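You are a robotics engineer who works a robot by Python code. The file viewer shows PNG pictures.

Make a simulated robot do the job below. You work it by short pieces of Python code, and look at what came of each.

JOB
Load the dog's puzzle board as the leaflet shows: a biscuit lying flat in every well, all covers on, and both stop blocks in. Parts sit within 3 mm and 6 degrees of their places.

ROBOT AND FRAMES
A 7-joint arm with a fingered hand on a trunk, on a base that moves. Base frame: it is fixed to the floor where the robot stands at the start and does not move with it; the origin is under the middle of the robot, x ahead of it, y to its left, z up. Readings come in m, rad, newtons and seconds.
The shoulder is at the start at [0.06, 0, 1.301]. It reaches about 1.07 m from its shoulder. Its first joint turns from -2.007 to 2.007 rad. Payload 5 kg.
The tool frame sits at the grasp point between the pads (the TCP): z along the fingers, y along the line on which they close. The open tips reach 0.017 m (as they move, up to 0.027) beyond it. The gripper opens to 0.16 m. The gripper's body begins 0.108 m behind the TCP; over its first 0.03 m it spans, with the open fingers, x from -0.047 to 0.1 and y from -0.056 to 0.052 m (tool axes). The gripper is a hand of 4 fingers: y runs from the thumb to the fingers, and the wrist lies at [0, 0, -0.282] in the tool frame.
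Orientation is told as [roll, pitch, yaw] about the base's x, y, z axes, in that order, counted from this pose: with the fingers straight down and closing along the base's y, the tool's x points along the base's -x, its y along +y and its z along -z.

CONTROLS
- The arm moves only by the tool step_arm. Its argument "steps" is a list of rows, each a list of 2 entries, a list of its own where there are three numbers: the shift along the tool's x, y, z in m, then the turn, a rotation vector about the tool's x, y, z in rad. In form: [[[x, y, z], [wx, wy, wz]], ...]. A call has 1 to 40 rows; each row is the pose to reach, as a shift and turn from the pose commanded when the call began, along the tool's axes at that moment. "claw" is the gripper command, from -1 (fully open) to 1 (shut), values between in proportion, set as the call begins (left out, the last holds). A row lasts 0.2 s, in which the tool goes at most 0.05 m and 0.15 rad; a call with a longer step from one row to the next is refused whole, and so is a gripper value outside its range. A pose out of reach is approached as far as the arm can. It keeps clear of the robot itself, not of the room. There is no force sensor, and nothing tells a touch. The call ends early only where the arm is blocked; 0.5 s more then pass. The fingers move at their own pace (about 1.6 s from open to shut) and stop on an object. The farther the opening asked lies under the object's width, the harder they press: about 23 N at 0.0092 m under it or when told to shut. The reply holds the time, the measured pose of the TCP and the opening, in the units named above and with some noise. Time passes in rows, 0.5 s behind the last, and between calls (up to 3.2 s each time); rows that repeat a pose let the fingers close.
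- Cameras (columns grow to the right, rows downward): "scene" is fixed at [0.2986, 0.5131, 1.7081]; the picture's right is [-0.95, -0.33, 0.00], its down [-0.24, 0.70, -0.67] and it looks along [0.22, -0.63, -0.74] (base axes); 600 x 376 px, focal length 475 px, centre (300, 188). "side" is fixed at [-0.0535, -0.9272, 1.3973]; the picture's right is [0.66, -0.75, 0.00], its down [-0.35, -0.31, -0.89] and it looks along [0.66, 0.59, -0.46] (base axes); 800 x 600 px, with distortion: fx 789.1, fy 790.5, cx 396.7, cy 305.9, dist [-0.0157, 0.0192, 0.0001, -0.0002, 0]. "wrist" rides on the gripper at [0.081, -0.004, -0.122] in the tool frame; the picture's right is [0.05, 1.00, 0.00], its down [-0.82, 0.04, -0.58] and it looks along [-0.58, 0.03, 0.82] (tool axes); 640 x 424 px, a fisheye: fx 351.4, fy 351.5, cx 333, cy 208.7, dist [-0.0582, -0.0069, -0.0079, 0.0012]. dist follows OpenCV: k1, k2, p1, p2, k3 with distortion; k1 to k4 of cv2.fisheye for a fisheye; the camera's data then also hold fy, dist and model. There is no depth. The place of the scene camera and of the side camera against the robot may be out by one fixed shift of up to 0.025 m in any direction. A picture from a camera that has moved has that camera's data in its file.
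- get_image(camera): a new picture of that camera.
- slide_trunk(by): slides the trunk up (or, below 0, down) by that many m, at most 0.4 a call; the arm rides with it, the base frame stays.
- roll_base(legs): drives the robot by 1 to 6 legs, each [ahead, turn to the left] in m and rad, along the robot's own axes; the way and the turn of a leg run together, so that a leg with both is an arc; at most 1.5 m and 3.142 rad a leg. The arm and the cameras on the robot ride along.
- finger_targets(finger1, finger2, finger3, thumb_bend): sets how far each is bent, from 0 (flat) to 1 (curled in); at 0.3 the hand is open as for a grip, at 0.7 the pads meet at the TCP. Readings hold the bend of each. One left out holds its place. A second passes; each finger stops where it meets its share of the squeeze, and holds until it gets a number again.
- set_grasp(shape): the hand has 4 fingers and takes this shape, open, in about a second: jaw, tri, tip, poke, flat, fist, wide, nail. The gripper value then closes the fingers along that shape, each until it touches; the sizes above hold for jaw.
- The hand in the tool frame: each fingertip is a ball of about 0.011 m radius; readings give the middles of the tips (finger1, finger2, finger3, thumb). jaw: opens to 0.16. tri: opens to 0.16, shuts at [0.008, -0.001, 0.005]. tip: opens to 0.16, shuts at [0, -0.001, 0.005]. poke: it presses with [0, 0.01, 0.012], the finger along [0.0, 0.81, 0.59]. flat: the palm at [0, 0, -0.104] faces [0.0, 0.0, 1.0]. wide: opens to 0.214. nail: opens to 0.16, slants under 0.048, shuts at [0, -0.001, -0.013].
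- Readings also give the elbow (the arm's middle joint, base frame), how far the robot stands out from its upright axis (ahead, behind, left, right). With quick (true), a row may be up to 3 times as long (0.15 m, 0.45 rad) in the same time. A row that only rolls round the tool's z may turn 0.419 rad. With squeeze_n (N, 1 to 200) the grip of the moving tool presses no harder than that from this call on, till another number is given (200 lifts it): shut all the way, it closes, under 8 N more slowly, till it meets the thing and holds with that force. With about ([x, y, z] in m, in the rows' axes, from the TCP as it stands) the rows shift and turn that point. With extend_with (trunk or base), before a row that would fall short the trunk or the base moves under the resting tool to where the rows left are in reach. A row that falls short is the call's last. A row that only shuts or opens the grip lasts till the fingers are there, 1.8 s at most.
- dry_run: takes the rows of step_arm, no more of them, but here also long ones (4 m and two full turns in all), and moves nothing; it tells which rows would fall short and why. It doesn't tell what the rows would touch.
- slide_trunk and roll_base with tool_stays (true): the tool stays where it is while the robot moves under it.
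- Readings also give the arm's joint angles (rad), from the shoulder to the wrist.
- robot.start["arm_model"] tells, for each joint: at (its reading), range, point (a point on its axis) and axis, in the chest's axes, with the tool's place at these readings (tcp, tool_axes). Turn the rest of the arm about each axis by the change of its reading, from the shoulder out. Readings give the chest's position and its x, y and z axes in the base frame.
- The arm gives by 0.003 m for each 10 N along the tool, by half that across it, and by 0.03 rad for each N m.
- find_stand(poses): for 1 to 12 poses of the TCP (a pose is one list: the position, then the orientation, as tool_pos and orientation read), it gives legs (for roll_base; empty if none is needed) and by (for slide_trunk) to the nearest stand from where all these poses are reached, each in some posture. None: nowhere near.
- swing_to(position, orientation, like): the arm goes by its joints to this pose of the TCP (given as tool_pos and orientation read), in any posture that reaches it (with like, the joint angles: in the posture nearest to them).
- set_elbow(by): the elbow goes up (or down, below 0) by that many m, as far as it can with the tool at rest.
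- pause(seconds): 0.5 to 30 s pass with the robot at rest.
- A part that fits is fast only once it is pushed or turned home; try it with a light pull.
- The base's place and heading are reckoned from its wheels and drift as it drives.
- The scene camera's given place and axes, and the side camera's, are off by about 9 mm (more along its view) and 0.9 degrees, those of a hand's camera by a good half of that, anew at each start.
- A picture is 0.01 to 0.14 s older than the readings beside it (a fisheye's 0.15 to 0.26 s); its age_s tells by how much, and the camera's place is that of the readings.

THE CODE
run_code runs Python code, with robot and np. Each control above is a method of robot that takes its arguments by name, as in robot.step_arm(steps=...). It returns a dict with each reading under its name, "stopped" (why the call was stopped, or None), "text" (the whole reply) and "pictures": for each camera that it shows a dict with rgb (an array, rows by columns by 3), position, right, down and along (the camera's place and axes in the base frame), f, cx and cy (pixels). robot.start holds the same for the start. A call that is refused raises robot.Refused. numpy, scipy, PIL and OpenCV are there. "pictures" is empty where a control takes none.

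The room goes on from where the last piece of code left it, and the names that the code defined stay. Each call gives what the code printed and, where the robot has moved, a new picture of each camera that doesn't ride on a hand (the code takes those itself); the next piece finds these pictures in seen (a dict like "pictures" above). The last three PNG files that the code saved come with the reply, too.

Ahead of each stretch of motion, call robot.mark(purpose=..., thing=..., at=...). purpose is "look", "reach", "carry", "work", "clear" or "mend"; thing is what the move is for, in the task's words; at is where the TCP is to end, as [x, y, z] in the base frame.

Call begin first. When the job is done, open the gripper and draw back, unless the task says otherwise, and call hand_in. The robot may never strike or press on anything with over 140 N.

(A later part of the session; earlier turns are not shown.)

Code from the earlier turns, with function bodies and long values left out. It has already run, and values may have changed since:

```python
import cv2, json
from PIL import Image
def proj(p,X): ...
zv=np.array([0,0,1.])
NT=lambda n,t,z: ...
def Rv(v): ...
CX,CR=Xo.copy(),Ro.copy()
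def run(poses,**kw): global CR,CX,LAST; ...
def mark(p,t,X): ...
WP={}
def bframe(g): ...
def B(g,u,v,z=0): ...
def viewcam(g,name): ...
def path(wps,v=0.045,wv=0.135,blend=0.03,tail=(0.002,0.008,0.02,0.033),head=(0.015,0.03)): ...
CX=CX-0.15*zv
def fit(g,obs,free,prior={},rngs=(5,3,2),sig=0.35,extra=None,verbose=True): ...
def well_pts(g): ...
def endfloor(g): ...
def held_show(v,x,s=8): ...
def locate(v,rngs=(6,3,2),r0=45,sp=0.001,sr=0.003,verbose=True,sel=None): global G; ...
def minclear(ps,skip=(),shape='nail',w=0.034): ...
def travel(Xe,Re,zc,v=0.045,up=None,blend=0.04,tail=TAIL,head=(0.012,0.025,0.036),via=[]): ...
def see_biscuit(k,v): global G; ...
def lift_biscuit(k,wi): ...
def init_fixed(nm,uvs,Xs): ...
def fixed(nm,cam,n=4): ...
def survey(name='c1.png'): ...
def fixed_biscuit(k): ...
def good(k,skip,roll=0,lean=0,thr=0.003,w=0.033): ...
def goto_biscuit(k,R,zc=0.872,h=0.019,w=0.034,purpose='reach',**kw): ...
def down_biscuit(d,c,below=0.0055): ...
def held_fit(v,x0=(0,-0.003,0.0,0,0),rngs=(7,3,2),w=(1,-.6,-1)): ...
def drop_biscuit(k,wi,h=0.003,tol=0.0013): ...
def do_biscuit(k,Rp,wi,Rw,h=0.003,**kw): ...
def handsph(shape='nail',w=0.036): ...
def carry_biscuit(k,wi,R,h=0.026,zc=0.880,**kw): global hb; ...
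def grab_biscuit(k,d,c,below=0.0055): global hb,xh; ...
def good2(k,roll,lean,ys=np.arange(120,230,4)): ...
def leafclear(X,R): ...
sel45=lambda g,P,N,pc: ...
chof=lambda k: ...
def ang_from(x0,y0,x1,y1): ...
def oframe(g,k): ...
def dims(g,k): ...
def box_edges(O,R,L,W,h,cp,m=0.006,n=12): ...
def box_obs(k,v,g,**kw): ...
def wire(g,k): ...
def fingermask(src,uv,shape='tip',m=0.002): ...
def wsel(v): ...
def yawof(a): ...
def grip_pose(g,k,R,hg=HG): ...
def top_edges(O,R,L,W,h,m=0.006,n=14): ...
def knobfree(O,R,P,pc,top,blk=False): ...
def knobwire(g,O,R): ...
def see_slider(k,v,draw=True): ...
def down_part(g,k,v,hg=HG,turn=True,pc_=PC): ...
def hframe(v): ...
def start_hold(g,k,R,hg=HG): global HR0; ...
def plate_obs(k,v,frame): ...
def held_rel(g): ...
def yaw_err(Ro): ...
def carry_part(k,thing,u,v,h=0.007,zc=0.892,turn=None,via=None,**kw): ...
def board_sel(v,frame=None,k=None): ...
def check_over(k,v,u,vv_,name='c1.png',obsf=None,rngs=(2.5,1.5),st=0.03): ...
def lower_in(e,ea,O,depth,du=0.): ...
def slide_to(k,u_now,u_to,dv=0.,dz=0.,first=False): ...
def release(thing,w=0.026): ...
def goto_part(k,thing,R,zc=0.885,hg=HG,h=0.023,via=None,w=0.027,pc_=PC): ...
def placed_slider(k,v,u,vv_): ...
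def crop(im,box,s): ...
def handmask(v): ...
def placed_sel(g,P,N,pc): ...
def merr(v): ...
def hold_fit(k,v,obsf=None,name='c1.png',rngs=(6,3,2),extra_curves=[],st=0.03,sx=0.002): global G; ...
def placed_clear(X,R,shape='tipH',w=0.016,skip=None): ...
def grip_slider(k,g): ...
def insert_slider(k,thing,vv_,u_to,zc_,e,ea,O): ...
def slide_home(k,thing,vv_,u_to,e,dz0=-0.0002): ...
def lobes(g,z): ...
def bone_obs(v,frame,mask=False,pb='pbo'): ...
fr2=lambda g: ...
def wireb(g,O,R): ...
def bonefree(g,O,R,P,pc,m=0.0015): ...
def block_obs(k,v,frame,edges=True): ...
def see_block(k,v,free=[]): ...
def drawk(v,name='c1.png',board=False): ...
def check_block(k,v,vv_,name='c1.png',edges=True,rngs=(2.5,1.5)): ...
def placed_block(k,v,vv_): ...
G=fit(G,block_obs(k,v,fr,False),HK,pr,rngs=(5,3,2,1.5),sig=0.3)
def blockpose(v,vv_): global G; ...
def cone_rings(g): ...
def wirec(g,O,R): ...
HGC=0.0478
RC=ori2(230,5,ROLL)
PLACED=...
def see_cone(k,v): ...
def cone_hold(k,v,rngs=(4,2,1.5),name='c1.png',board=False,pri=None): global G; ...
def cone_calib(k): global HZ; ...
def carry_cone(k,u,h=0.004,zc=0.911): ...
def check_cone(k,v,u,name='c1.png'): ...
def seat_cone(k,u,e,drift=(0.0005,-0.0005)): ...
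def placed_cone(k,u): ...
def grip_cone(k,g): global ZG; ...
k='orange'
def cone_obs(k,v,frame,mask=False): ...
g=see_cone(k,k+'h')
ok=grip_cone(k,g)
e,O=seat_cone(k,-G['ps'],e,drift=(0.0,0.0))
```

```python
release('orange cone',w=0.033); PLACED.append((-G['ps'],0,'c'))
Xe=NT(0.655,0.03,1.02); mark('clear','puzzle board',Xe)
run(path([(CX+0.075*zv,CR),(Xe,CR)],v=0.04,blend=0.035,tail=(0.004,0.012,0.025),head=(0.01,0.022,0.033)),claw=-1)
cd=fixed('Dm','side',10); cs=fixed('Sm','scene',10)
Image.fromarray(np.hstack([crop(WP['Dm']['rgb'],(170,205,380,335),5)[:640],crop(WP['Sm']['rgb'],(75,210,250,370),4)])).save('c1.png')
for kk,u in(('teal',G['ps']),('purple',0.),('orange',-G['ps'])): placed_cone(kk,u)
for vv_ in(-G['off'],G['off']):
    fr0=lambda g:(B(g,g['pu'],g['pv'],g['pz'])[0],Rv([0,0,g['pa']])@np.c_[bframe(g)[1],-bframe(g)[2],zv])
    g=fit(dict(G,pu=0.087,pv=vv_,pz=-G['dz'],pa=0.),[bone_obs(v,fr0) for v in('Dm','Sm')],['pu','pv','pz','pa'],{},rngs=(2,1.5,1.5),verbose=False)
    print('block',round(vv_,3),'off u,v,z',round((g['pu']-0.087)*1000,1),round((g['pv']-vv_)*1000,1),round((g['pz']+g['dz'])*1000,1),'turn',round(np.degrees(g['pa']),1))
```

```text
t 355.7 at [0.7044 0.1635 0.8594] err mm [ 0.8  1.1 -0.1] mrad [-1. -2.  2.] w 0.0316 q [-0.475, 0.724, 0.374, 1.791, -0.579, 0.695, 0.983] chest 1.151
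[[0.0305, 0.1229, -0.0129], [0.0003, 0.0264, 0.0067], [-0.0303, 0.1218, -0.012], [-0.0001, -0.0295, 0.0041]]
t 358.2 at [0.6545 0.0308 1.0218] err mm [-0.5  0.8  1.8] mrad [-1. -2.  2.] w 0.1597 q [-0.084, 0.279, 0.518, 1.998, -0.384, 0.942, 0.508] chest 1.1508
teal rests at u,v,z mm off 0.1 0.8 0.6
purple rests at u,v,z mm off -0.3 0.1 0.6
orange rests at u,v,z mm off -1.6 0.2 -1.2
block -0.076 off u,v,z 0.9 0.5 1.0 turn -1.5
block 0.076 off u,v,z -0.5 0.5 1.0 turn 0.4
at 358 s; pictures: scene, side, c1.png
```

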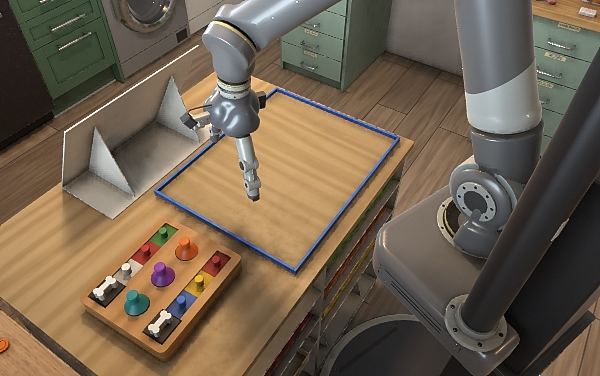

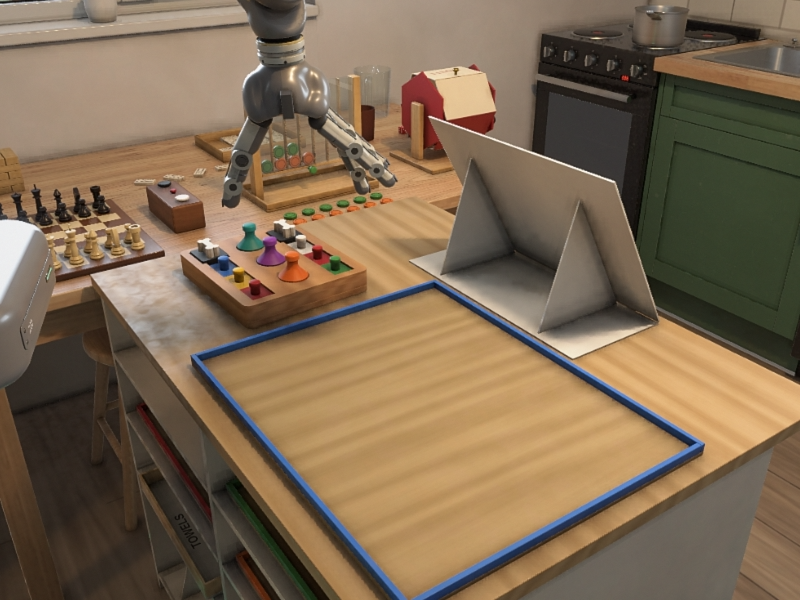

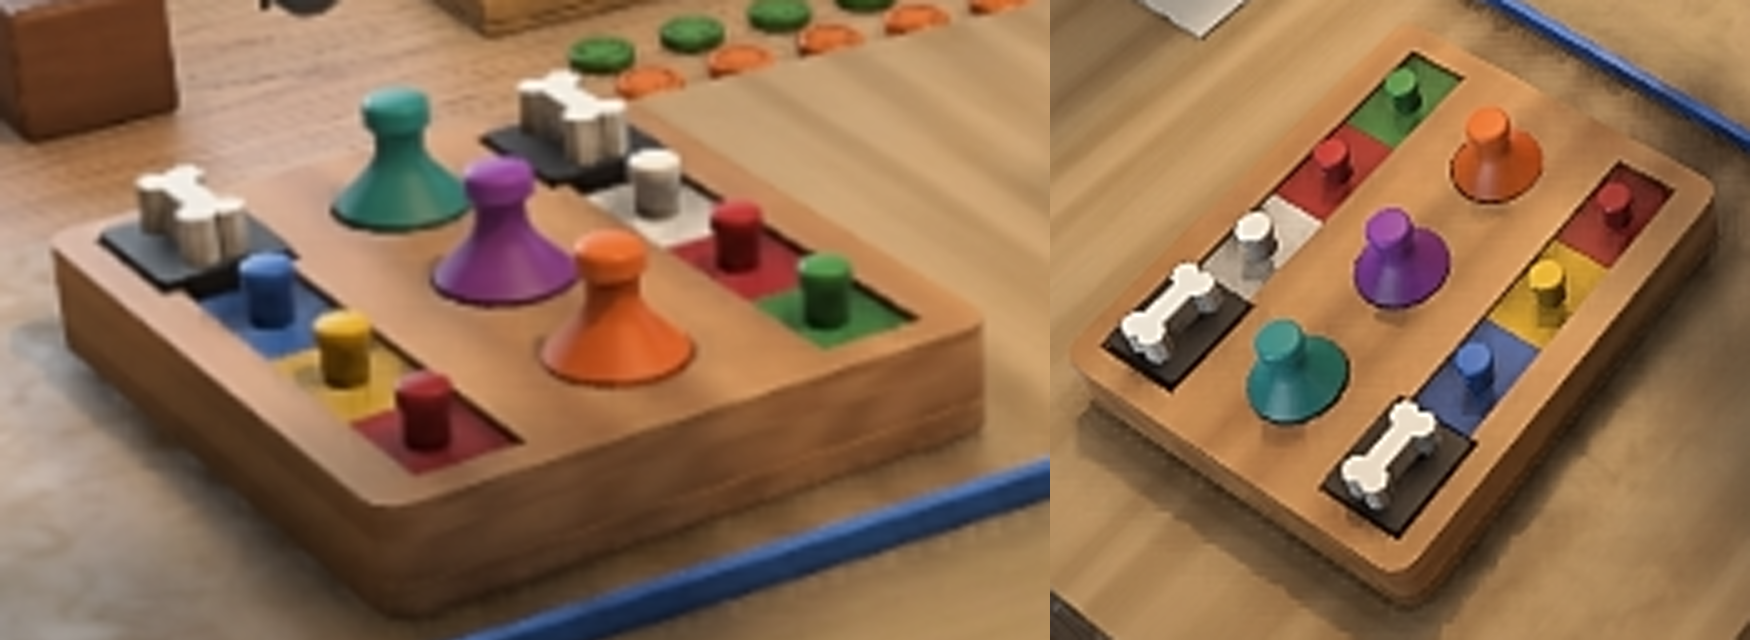

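```python
CHS={'green':(-1,1,0),'red':(1,-1,0),'yellow':(0,1,0),'blue':(-1,0,1),'white':(0,1,0)}
for vv_,names in((-G['off'],('red','yellow','blue')),(G['off'],('green','red','white'))):
    for i,u0 in((0,-0.0587),(1,-0.0008)):
        a,b=names[i],names[i+1]; out=[]
        for v in('purplew','purplej','orangew','orangej','tealj','Sm'):
            c=viewcam(G,v); us=np.linspace(-0.008,0.008,81); vs=np.r_[np.linspace(-0.014,0.014,15)]; est=[]
            for dv in vs:
                P=B(G,u0+us,vv_+dv,-G['dz']+G['sh']); uv=proj(c,P)
                if (uv<3).any() or (uv[:,0]>WP[v]['rgb'].shape[1]-4).any() or (uv[:,1]>WP[v]['rgb'].shape[0]-4).any(): continue
                if v!='Sm' and not fingermask(WP[v],uv).all(): continue
                px=cv2.remap(WP[v]['rgb'].astype(np.float32),uv[:,0].astype(np.float32)[None],uv[:,1].astype(np.float32)[None],cv2.INTER_LINEAR)[0]
                d=px[-8:].mean(0)-px[:8].mean(0)
                if np.linalg.norm(d)<40: continue
                s=np.clip((px-px[:8].mean(0))@d/(d@d),0,1); est.append(u0+us[-1]-s.mean()*0.016)
            if len(est)>5: out.append((v,round(float(np.median(est))*1000,1)))
        print(a,'|',b,out)
Image.fromarray(crop(WP['leaf2']['rgb'],(0,0,640,424),2.4)).save('c1.png')
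d=np.clip(128+2*(WP['Dm']['rgb'].astype(int)-WP['D1']['rgb']),0,255).astype(np.uint8); d2=np.clip(128+2*(WP['Sm']['rgb'].astype(int)-WP['S1']['rgb']),0,255).astype(np.uint8)
Image.fromarray(np.hstack([d,cv2.resize(d2,(957,600))])).save('c2.png')
```

```text
red | yellow [('purplej', -59.1), ('tealj', -59.5), ('Sm', -59.2)]
yellow | blue [('orangew', -1.3), ('orangej', -1.7), ('tealj', -1.6), ('Sm', -1.8)]
green | red [('purplew', -59.1), ('purplej', -58.6), ('orangew', -59.0), ('orangej', -58.7), ('Sm', -59.1)]
red | white [('purplew', -1.6), ('purplej', -1.5), ('Sm', -1.7)]
at 358 s; pictures: c1.png, c2.png
```

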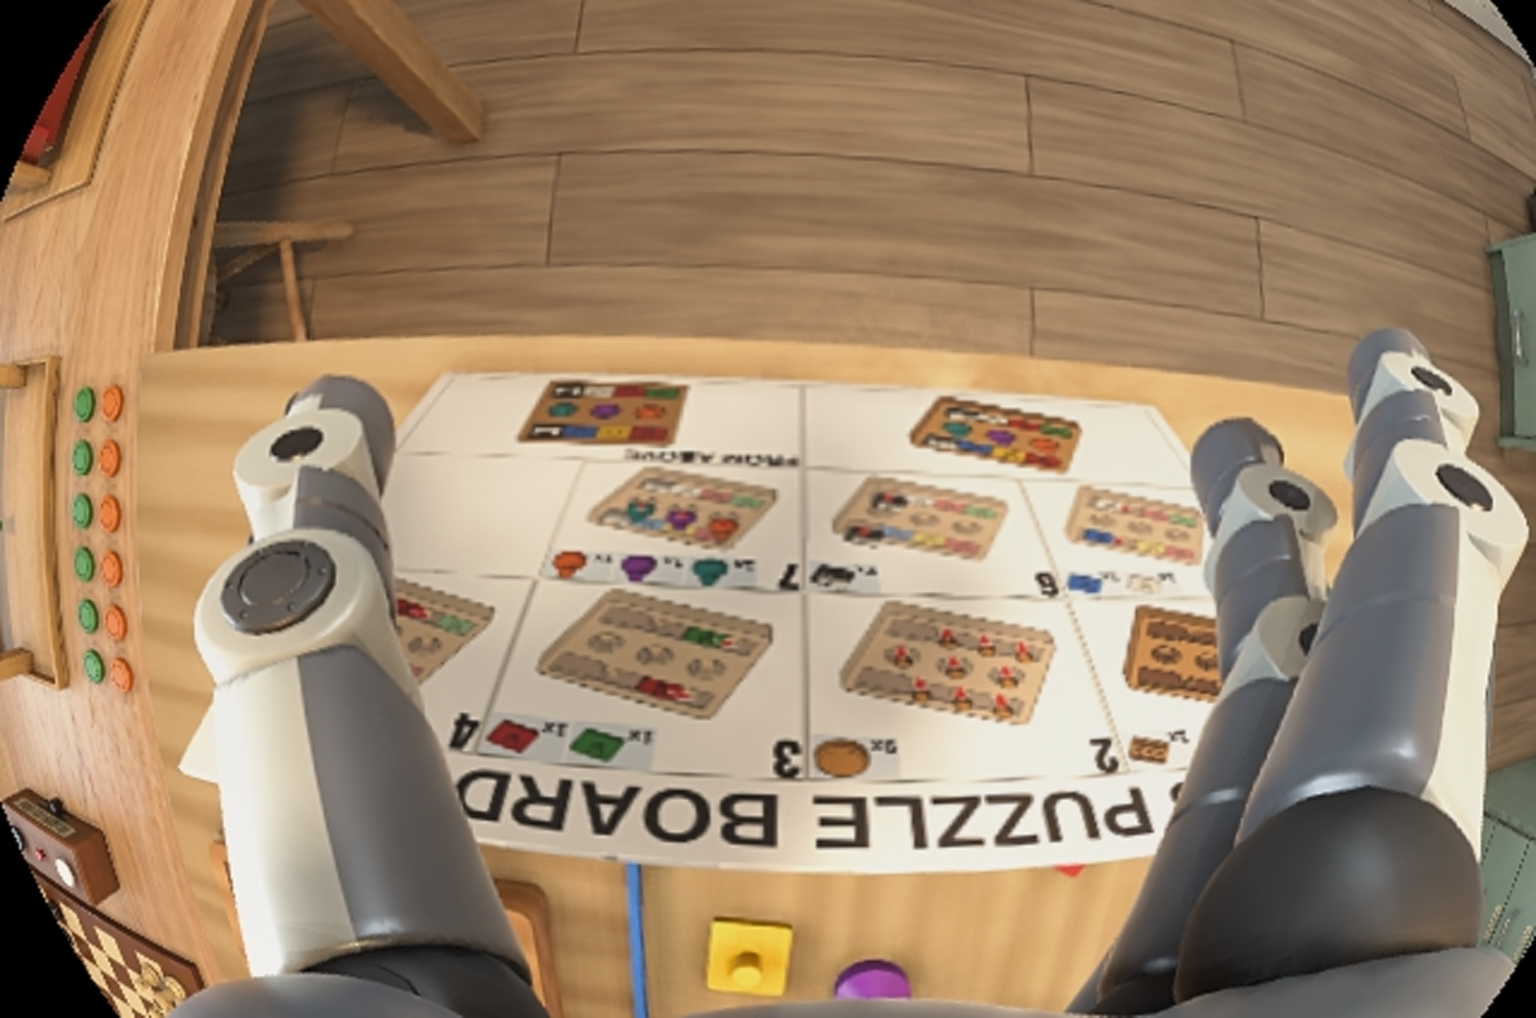

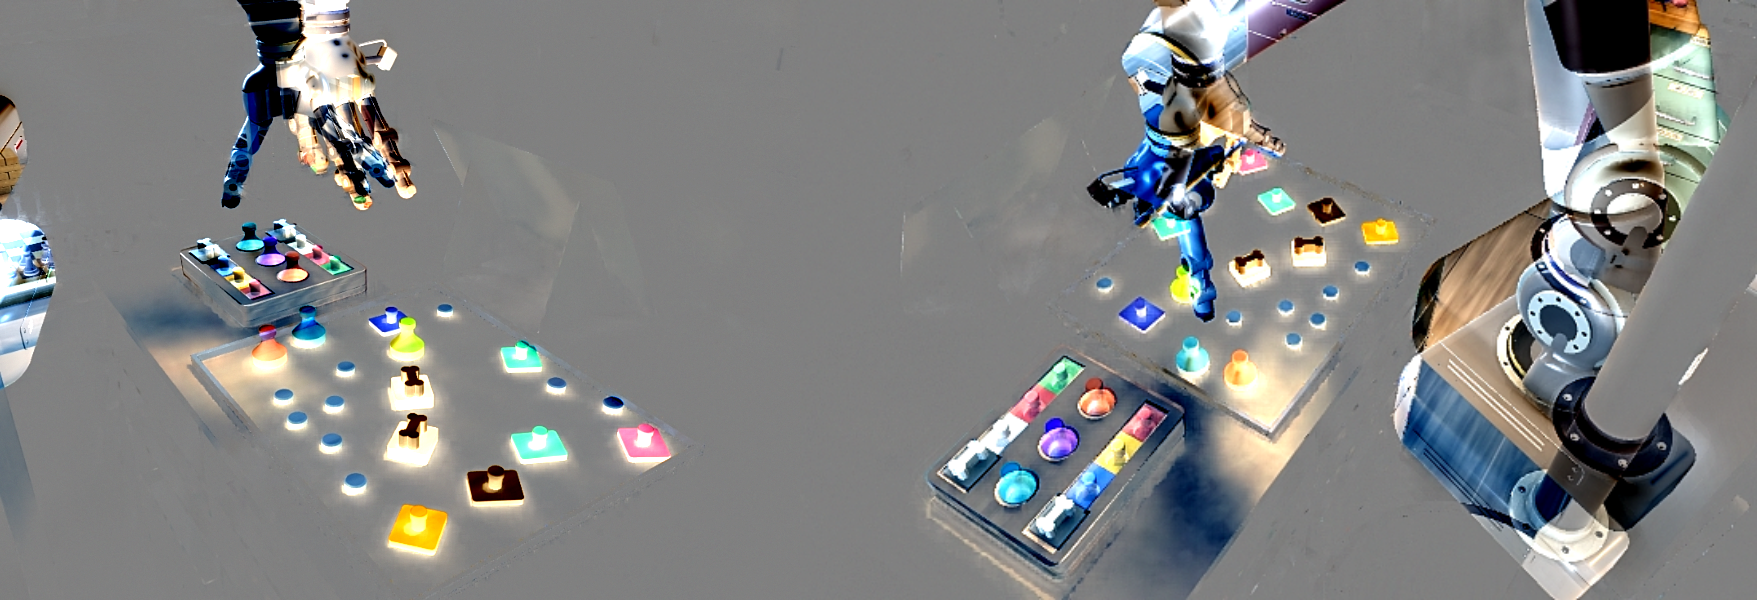

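Request:
hand_in()

```text
Handed in.
```

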